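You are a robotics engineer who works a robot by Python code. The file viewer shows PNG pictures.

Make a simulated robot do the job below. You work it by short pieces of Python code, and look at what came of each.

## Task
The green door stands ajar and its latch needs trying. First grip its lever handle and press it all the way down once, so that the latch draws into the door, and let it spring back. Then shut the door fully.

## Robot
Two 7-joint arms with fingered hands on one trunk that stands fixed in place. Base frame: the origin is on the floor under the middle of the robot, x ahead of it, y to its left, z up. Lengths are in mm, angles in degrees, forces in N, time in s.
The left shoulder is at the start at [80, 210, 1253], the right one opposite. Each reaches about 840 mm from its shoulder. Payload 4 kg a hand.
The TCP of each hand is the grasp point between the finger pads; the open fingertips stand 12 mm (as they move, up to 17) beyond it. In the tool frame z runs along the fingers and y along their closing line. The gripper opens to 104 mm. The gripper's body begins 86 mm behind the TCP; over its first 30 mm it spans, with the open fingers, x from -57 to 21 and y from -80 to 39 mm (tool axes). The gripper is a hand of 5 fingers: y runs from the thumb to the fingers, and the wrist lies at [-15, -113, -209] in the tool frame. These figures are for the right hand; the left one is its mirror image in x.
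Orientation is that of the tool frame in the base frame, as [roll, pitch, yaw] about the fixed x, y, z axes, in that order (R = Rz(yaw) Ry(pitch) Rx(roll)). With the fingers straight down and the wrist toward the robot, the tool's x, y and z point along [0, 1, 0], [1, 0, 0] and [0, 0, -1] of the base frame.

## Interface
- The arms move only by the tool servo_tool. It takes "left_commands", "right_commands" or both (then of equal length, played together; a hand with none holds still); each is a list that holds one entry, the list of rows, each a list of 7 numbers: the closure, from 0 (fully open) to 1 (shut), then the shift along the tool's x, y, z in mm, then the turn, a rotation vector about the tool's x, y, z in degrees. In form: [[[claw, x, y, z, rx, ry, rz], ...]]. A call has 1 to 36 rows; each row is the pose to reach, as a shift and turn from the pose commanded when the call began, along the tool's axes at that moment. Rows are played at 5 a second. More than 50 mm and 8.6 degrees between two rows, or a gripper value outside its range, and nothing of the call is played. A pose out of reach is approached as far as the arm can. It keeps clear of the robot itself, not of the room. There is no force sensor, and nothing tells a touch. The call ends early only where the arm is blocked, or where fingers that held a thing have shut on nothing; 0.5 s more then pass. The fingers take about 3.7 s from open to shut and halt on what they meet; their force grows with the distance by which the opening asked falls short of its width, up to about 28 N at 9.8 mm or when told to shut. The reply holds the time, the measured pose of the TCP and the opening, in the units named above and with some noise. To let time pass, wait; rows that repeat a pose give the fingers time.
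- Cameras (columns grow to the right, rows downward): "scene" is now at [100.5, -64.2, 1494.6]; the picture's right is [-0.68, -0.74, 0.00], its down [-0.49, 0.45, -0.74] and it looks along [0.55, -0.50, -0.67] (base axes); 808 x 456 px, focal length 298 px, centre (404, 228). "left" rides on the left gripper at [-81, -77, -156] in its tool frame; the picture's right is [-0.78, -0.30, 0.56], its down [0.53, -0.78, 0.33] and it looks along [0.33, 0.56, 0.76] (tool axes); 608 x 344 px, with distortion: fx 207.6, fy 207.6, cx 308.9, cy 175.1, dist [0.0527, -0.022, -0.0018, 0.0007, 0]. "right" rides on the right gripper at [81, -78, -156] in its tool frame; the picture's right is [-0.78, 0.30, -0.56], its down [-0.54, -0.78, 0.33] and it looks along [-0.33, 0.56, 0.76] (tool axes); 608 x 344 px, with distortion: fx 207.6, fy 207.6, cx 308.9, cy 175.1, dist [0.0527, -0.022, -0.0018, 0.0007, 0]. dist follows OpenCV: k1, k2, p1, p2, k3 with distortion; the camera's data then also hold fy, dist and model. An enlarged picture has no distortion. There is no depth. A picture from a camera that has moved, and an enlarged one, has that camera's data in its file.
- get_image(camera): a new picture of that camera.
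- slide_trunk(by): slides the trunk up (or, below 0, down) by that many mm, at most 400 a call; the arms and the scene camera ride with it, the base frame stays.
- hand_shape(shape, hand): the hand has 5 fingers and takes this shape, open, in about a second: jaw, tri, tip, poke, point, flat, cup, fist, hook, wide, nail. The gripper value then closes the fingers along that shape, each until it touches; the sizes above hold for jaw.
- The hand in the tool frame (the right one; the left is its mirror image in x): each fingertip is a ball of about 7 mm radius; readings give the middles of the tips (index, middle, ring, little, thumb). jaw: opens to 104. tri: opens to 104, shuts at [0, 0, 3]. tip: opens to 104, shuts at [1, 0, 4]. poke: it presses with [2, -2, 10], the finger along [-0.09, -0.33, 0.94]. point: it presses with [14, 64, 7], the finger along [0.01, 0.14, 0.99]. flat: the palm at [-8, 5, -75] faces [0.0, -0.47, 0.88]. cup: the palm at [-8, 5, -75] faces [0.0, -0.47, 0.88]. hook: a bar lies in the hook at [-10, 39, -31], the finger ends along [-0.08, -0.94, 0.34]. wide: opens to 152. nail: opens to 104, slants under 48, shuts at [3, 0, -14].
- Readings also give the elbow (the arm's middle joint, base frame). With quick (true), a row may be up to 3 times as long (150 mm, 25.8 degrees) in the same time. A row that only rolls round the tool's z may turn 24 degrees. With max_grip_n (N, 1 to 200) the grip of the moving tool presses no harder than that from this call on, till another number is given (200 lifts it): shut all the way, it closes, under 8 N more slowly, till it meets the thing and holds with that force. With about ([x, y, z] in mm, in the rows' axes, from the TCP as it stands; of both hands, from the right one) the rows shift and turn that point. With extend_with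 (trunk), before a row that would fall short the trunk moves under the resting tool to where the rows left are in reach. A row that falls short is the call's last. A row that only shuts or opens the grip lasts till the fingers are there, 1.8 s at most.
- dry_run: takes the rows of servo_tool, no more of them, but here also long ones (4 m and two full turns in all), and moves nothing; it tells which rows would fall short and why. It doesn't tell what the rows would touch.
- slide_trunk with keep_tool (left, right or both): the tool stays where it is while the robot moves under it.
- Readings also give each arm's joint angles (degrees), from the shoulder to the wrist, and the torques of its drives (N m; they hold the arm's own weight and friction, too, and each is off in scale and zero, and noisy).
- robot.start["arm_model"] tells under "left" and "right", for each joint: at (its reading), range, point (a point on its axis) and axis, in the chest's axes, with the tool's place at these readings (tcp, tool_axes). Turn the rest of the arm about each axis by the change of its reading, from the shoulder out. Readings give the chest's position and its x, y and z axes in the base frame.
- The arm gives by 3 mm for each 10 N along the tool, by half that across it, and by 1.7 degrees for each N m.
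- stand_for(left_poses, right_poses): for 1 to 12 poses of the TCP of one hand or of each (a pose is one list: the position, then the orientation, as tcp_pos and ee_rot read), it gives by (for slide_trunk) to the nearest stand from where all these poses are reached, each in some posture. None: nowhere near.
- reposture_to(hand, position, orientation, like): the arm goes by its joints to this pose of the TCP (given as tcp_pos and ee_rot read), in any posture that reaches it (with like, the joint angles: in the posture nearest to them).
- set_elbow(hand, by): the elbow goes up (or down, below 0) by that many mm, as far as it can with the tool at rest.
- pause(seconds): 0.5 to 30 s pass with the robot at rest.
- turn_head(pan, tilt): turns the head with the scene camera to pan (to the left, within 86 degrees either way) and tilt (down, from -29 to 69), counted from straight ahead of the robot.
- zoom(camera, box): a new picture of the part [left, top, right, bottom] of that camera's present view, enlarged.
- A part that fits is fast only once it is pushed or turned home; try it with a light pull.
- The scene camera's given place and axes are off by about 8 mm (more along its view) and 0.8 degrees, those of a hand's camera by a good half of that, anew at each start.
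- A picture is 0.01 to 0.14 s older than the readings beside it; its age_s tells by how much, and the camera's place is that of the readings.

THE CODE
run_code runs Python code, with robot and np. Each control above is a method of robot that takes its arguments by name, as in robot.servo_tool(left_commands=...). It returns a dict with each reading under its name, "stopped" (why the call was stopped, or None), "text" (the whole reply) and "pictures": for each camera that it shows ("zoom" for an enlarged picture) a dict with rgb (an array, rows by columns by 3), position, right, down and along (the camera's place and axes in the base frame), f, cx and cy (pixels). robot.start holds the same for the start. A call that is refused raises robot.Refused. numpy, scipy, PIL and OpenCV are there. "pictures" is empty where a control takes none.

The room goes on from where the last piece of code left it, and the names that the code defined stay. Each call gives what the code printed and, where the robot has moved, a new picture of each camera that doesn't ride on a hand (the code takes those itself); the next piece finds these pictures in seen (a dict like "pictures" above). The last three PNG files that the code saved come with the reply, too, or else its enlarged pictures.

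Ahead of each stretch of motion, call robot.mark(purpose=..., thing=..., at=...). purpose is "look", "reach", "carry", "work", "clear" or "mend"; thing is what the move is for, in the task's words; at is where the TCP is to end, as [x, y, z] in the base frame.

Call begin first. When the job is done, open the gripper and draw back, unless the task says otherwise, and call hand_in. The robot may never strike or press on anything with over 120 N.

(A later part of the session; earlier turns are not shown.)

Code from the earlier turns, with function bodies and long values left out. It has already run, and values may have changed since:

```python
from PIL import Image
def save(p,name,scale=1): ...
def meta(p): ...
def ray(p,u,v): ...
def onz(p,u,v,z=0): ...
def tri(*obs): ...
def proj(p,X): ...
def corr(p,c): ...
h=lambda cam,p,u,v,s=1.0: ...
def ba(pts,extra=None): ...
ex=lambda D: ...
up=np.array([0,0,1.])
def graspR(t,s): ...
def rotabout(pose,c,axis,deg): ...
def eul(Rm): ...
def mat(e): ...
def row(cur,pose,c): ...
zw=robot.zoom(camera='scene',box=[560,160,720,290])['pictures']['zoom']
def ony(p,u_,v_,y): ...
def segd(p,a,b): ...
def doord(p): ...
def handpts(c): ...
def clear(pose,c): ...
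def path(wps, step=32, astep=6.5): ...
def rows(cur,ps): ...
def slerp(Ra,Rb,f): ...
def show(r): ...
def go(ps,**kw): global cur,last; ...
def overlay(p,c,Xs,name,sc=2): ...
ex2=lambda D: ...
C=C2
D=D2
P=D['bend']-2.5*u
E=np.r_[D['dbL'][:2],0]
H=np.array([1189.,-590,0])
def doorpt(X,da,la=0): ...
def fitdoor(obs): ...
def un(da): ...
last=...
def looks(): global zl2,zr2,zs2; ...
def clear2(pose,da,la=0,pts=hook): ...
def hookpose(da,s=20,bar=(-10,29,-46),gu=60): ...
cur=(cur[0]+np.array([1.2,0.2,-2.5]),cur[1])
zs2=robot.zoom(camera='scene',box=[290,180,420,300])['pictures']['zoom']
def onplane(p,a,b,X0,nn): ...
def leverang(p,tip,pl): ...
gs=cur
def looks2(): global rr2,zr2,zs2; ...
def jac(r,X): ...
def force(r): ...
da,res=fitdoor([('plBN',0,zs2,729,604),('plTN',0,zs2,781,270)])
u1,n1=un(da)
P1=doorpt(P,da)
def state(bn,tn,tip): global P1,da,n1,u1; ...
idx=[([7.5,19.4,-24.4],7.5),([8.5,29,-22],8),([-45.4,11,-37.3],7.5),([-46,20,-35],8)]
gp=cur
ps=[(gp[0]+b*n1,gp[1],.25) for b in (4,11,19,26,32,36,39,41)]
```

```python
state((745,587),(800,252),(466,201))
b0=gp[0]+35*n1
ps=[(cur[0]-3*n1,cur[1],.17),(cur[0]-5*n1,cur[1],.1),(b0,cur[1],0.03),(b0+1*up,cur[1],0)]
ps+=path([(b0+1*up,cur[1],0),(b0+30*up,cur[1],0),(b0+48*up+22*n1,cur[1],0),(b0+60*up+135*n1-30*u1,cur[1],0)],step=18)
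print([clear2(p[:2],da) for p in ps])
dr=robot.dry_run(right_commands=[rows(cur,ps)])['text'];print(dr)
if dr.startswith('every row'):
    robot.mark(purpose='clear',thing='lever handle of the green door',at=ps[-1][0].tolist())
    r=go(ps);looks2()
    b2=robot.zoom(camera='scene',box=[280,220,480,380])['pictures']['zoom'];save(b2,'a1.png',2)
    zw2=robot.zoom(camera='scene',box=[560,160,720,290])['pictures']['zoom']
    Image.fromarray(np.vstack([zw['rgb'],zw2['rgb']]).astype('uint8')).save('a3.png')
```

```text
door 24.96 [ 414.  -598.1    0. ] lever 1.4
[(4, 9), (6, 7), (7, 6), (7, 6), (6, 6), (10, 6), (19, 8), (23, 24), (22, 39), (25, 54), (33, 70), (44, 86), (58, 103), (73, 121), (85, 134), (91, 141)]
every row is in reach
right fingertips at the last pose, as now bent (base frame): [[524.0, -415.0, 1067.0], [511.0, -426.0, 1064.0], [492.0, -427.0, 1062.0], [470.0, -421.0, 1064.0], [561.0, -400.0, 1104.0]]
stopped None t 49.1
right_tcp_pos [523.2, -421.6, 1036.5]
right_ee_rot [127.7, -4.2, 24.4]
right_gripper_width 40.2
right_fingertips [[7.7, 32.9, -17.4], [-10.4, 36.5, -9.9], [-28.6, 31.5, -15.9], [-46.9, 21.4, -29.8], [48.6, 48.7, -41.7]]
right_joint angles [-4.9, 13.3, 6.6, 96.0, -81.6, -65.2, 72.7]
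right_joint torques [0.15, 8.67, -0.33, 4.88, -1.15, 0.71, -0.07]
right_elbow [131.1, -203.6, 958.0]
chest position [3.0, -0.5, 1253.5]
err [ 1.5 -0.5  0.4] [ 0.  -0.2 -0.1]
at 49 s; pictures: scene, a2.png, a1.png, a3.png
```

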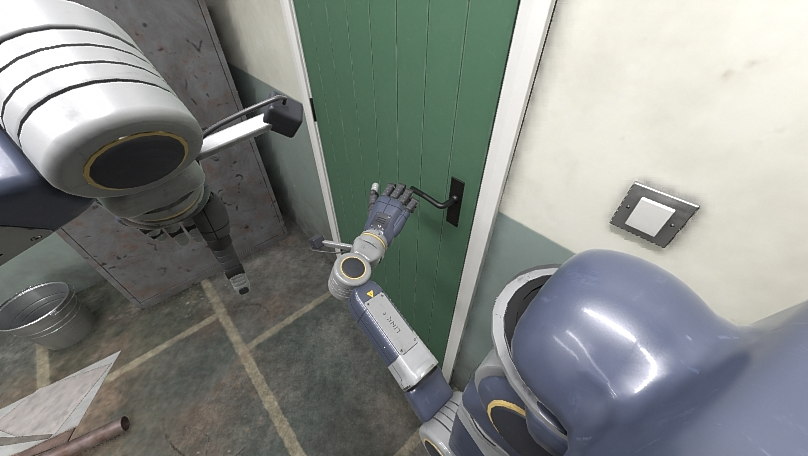

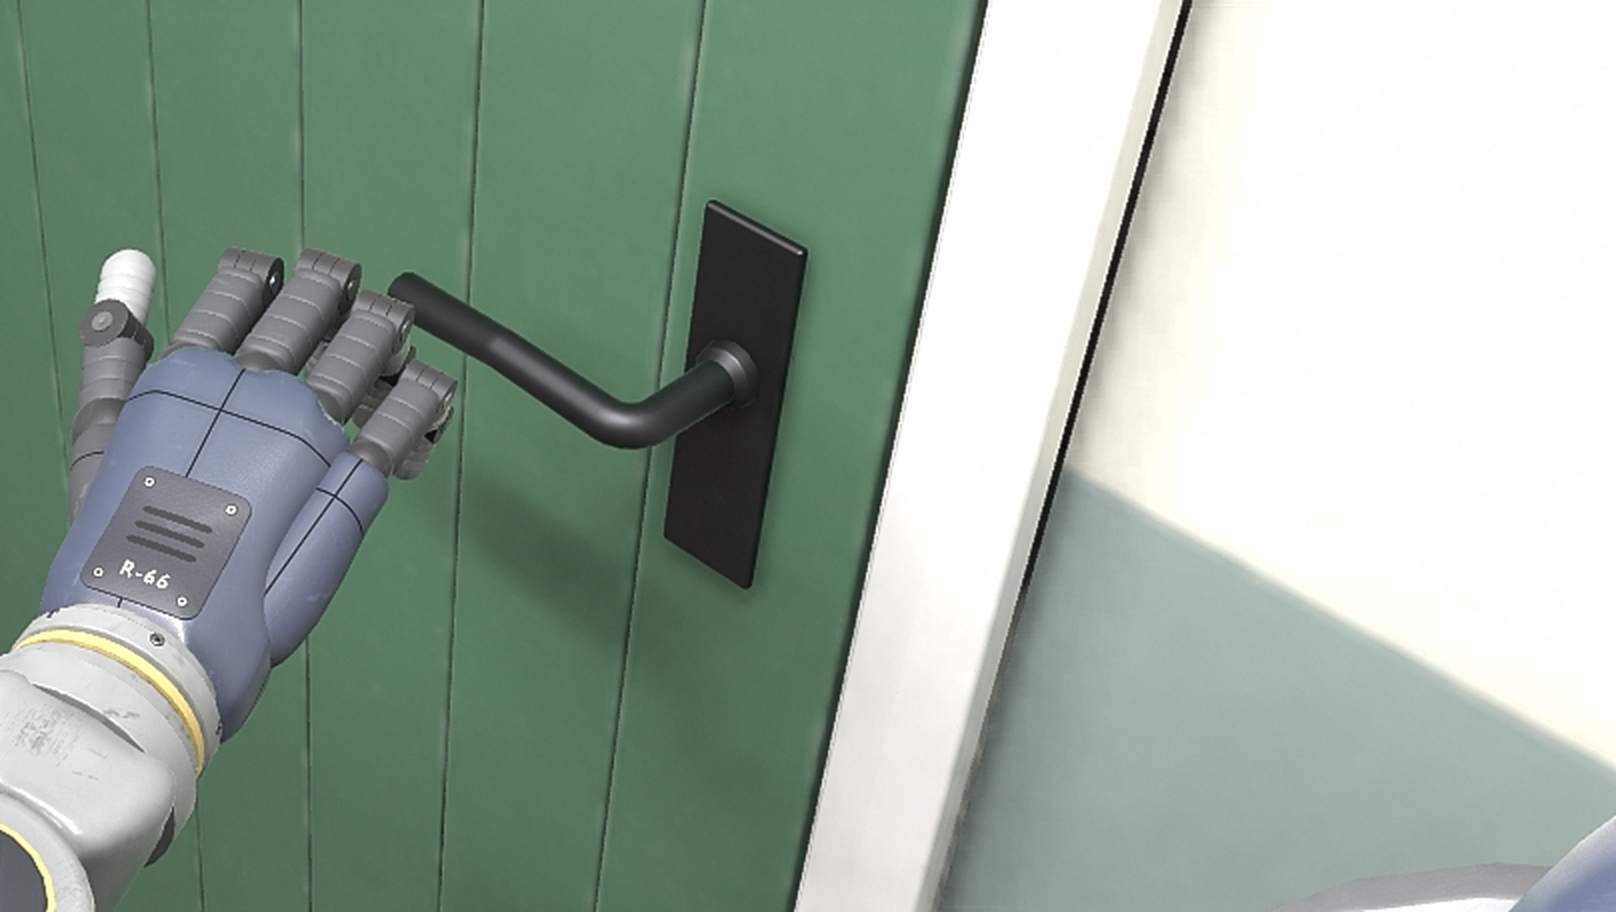

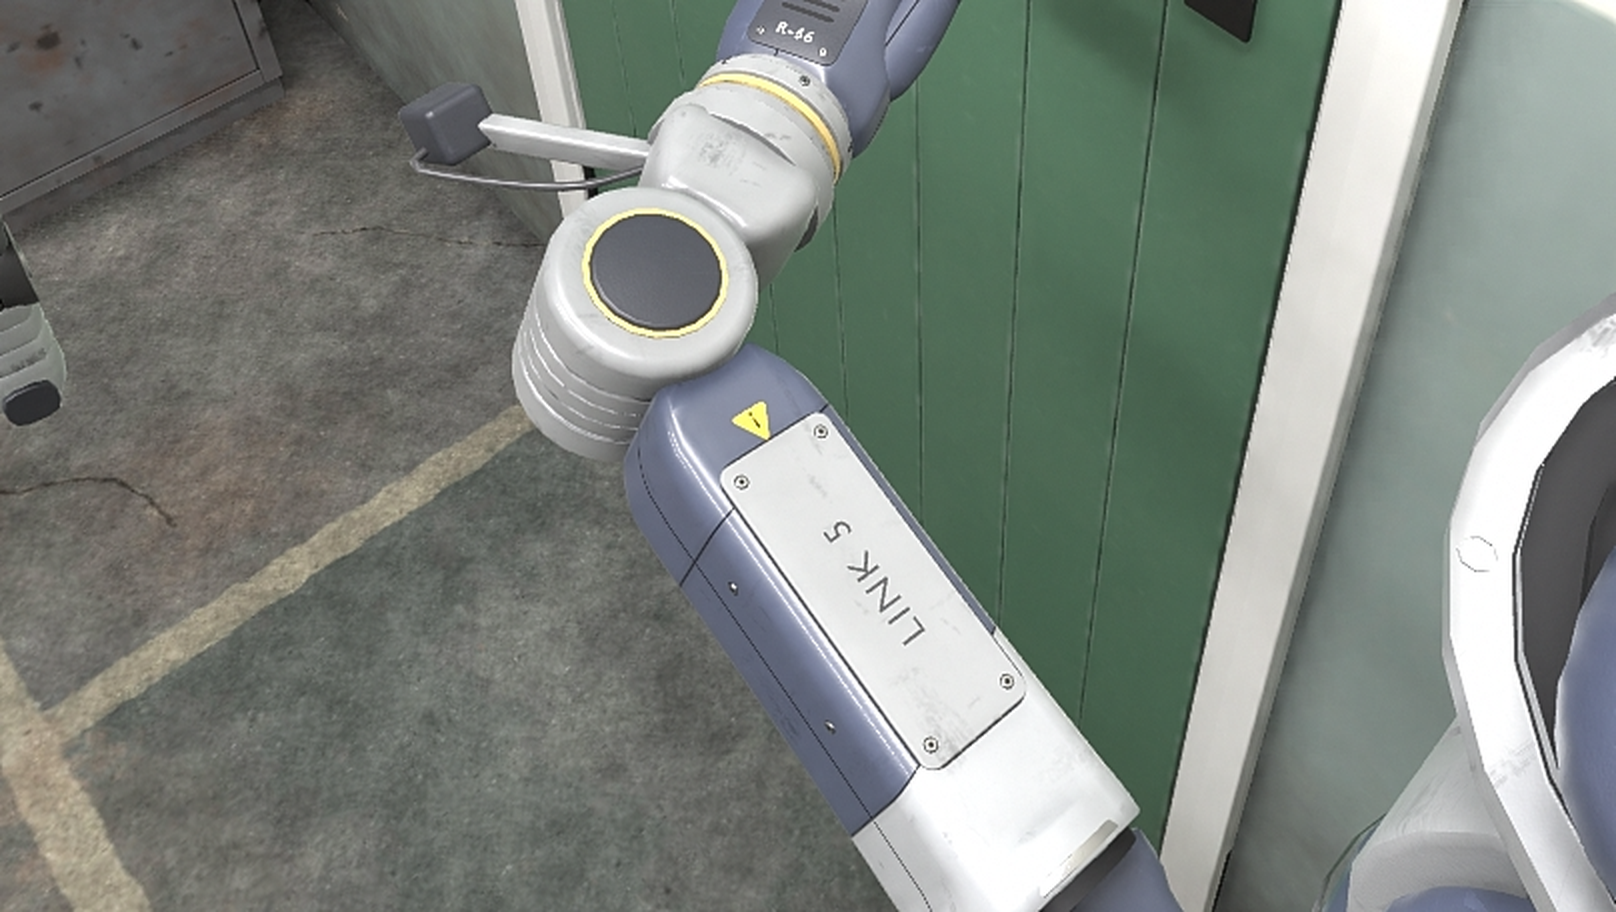

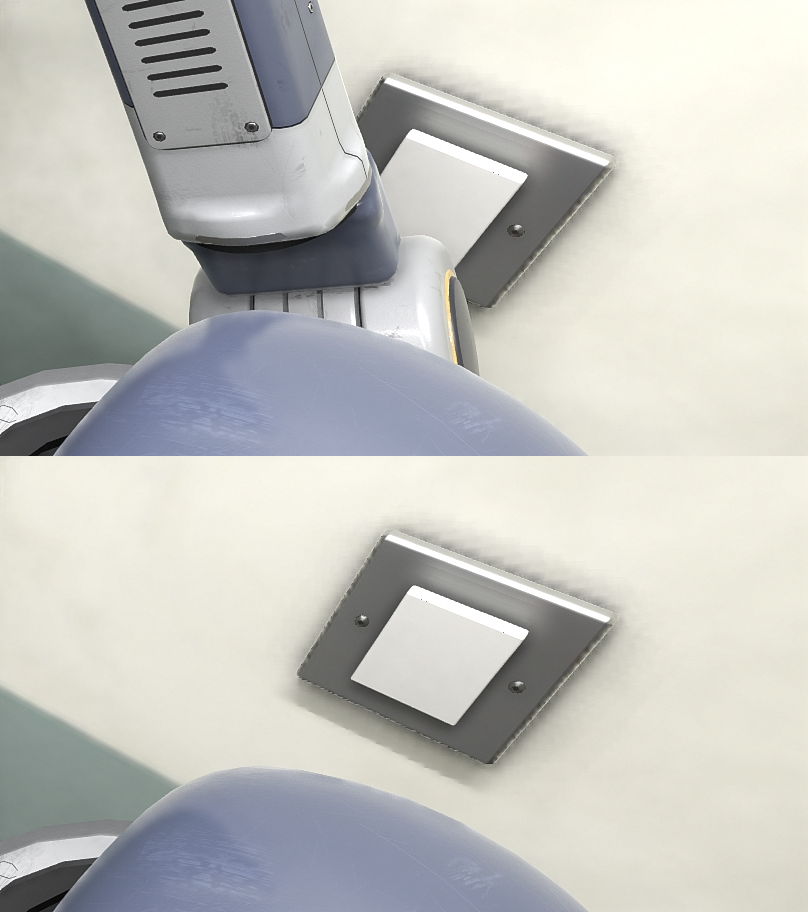

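Request:
hand_in()

```text
Handed in.
```

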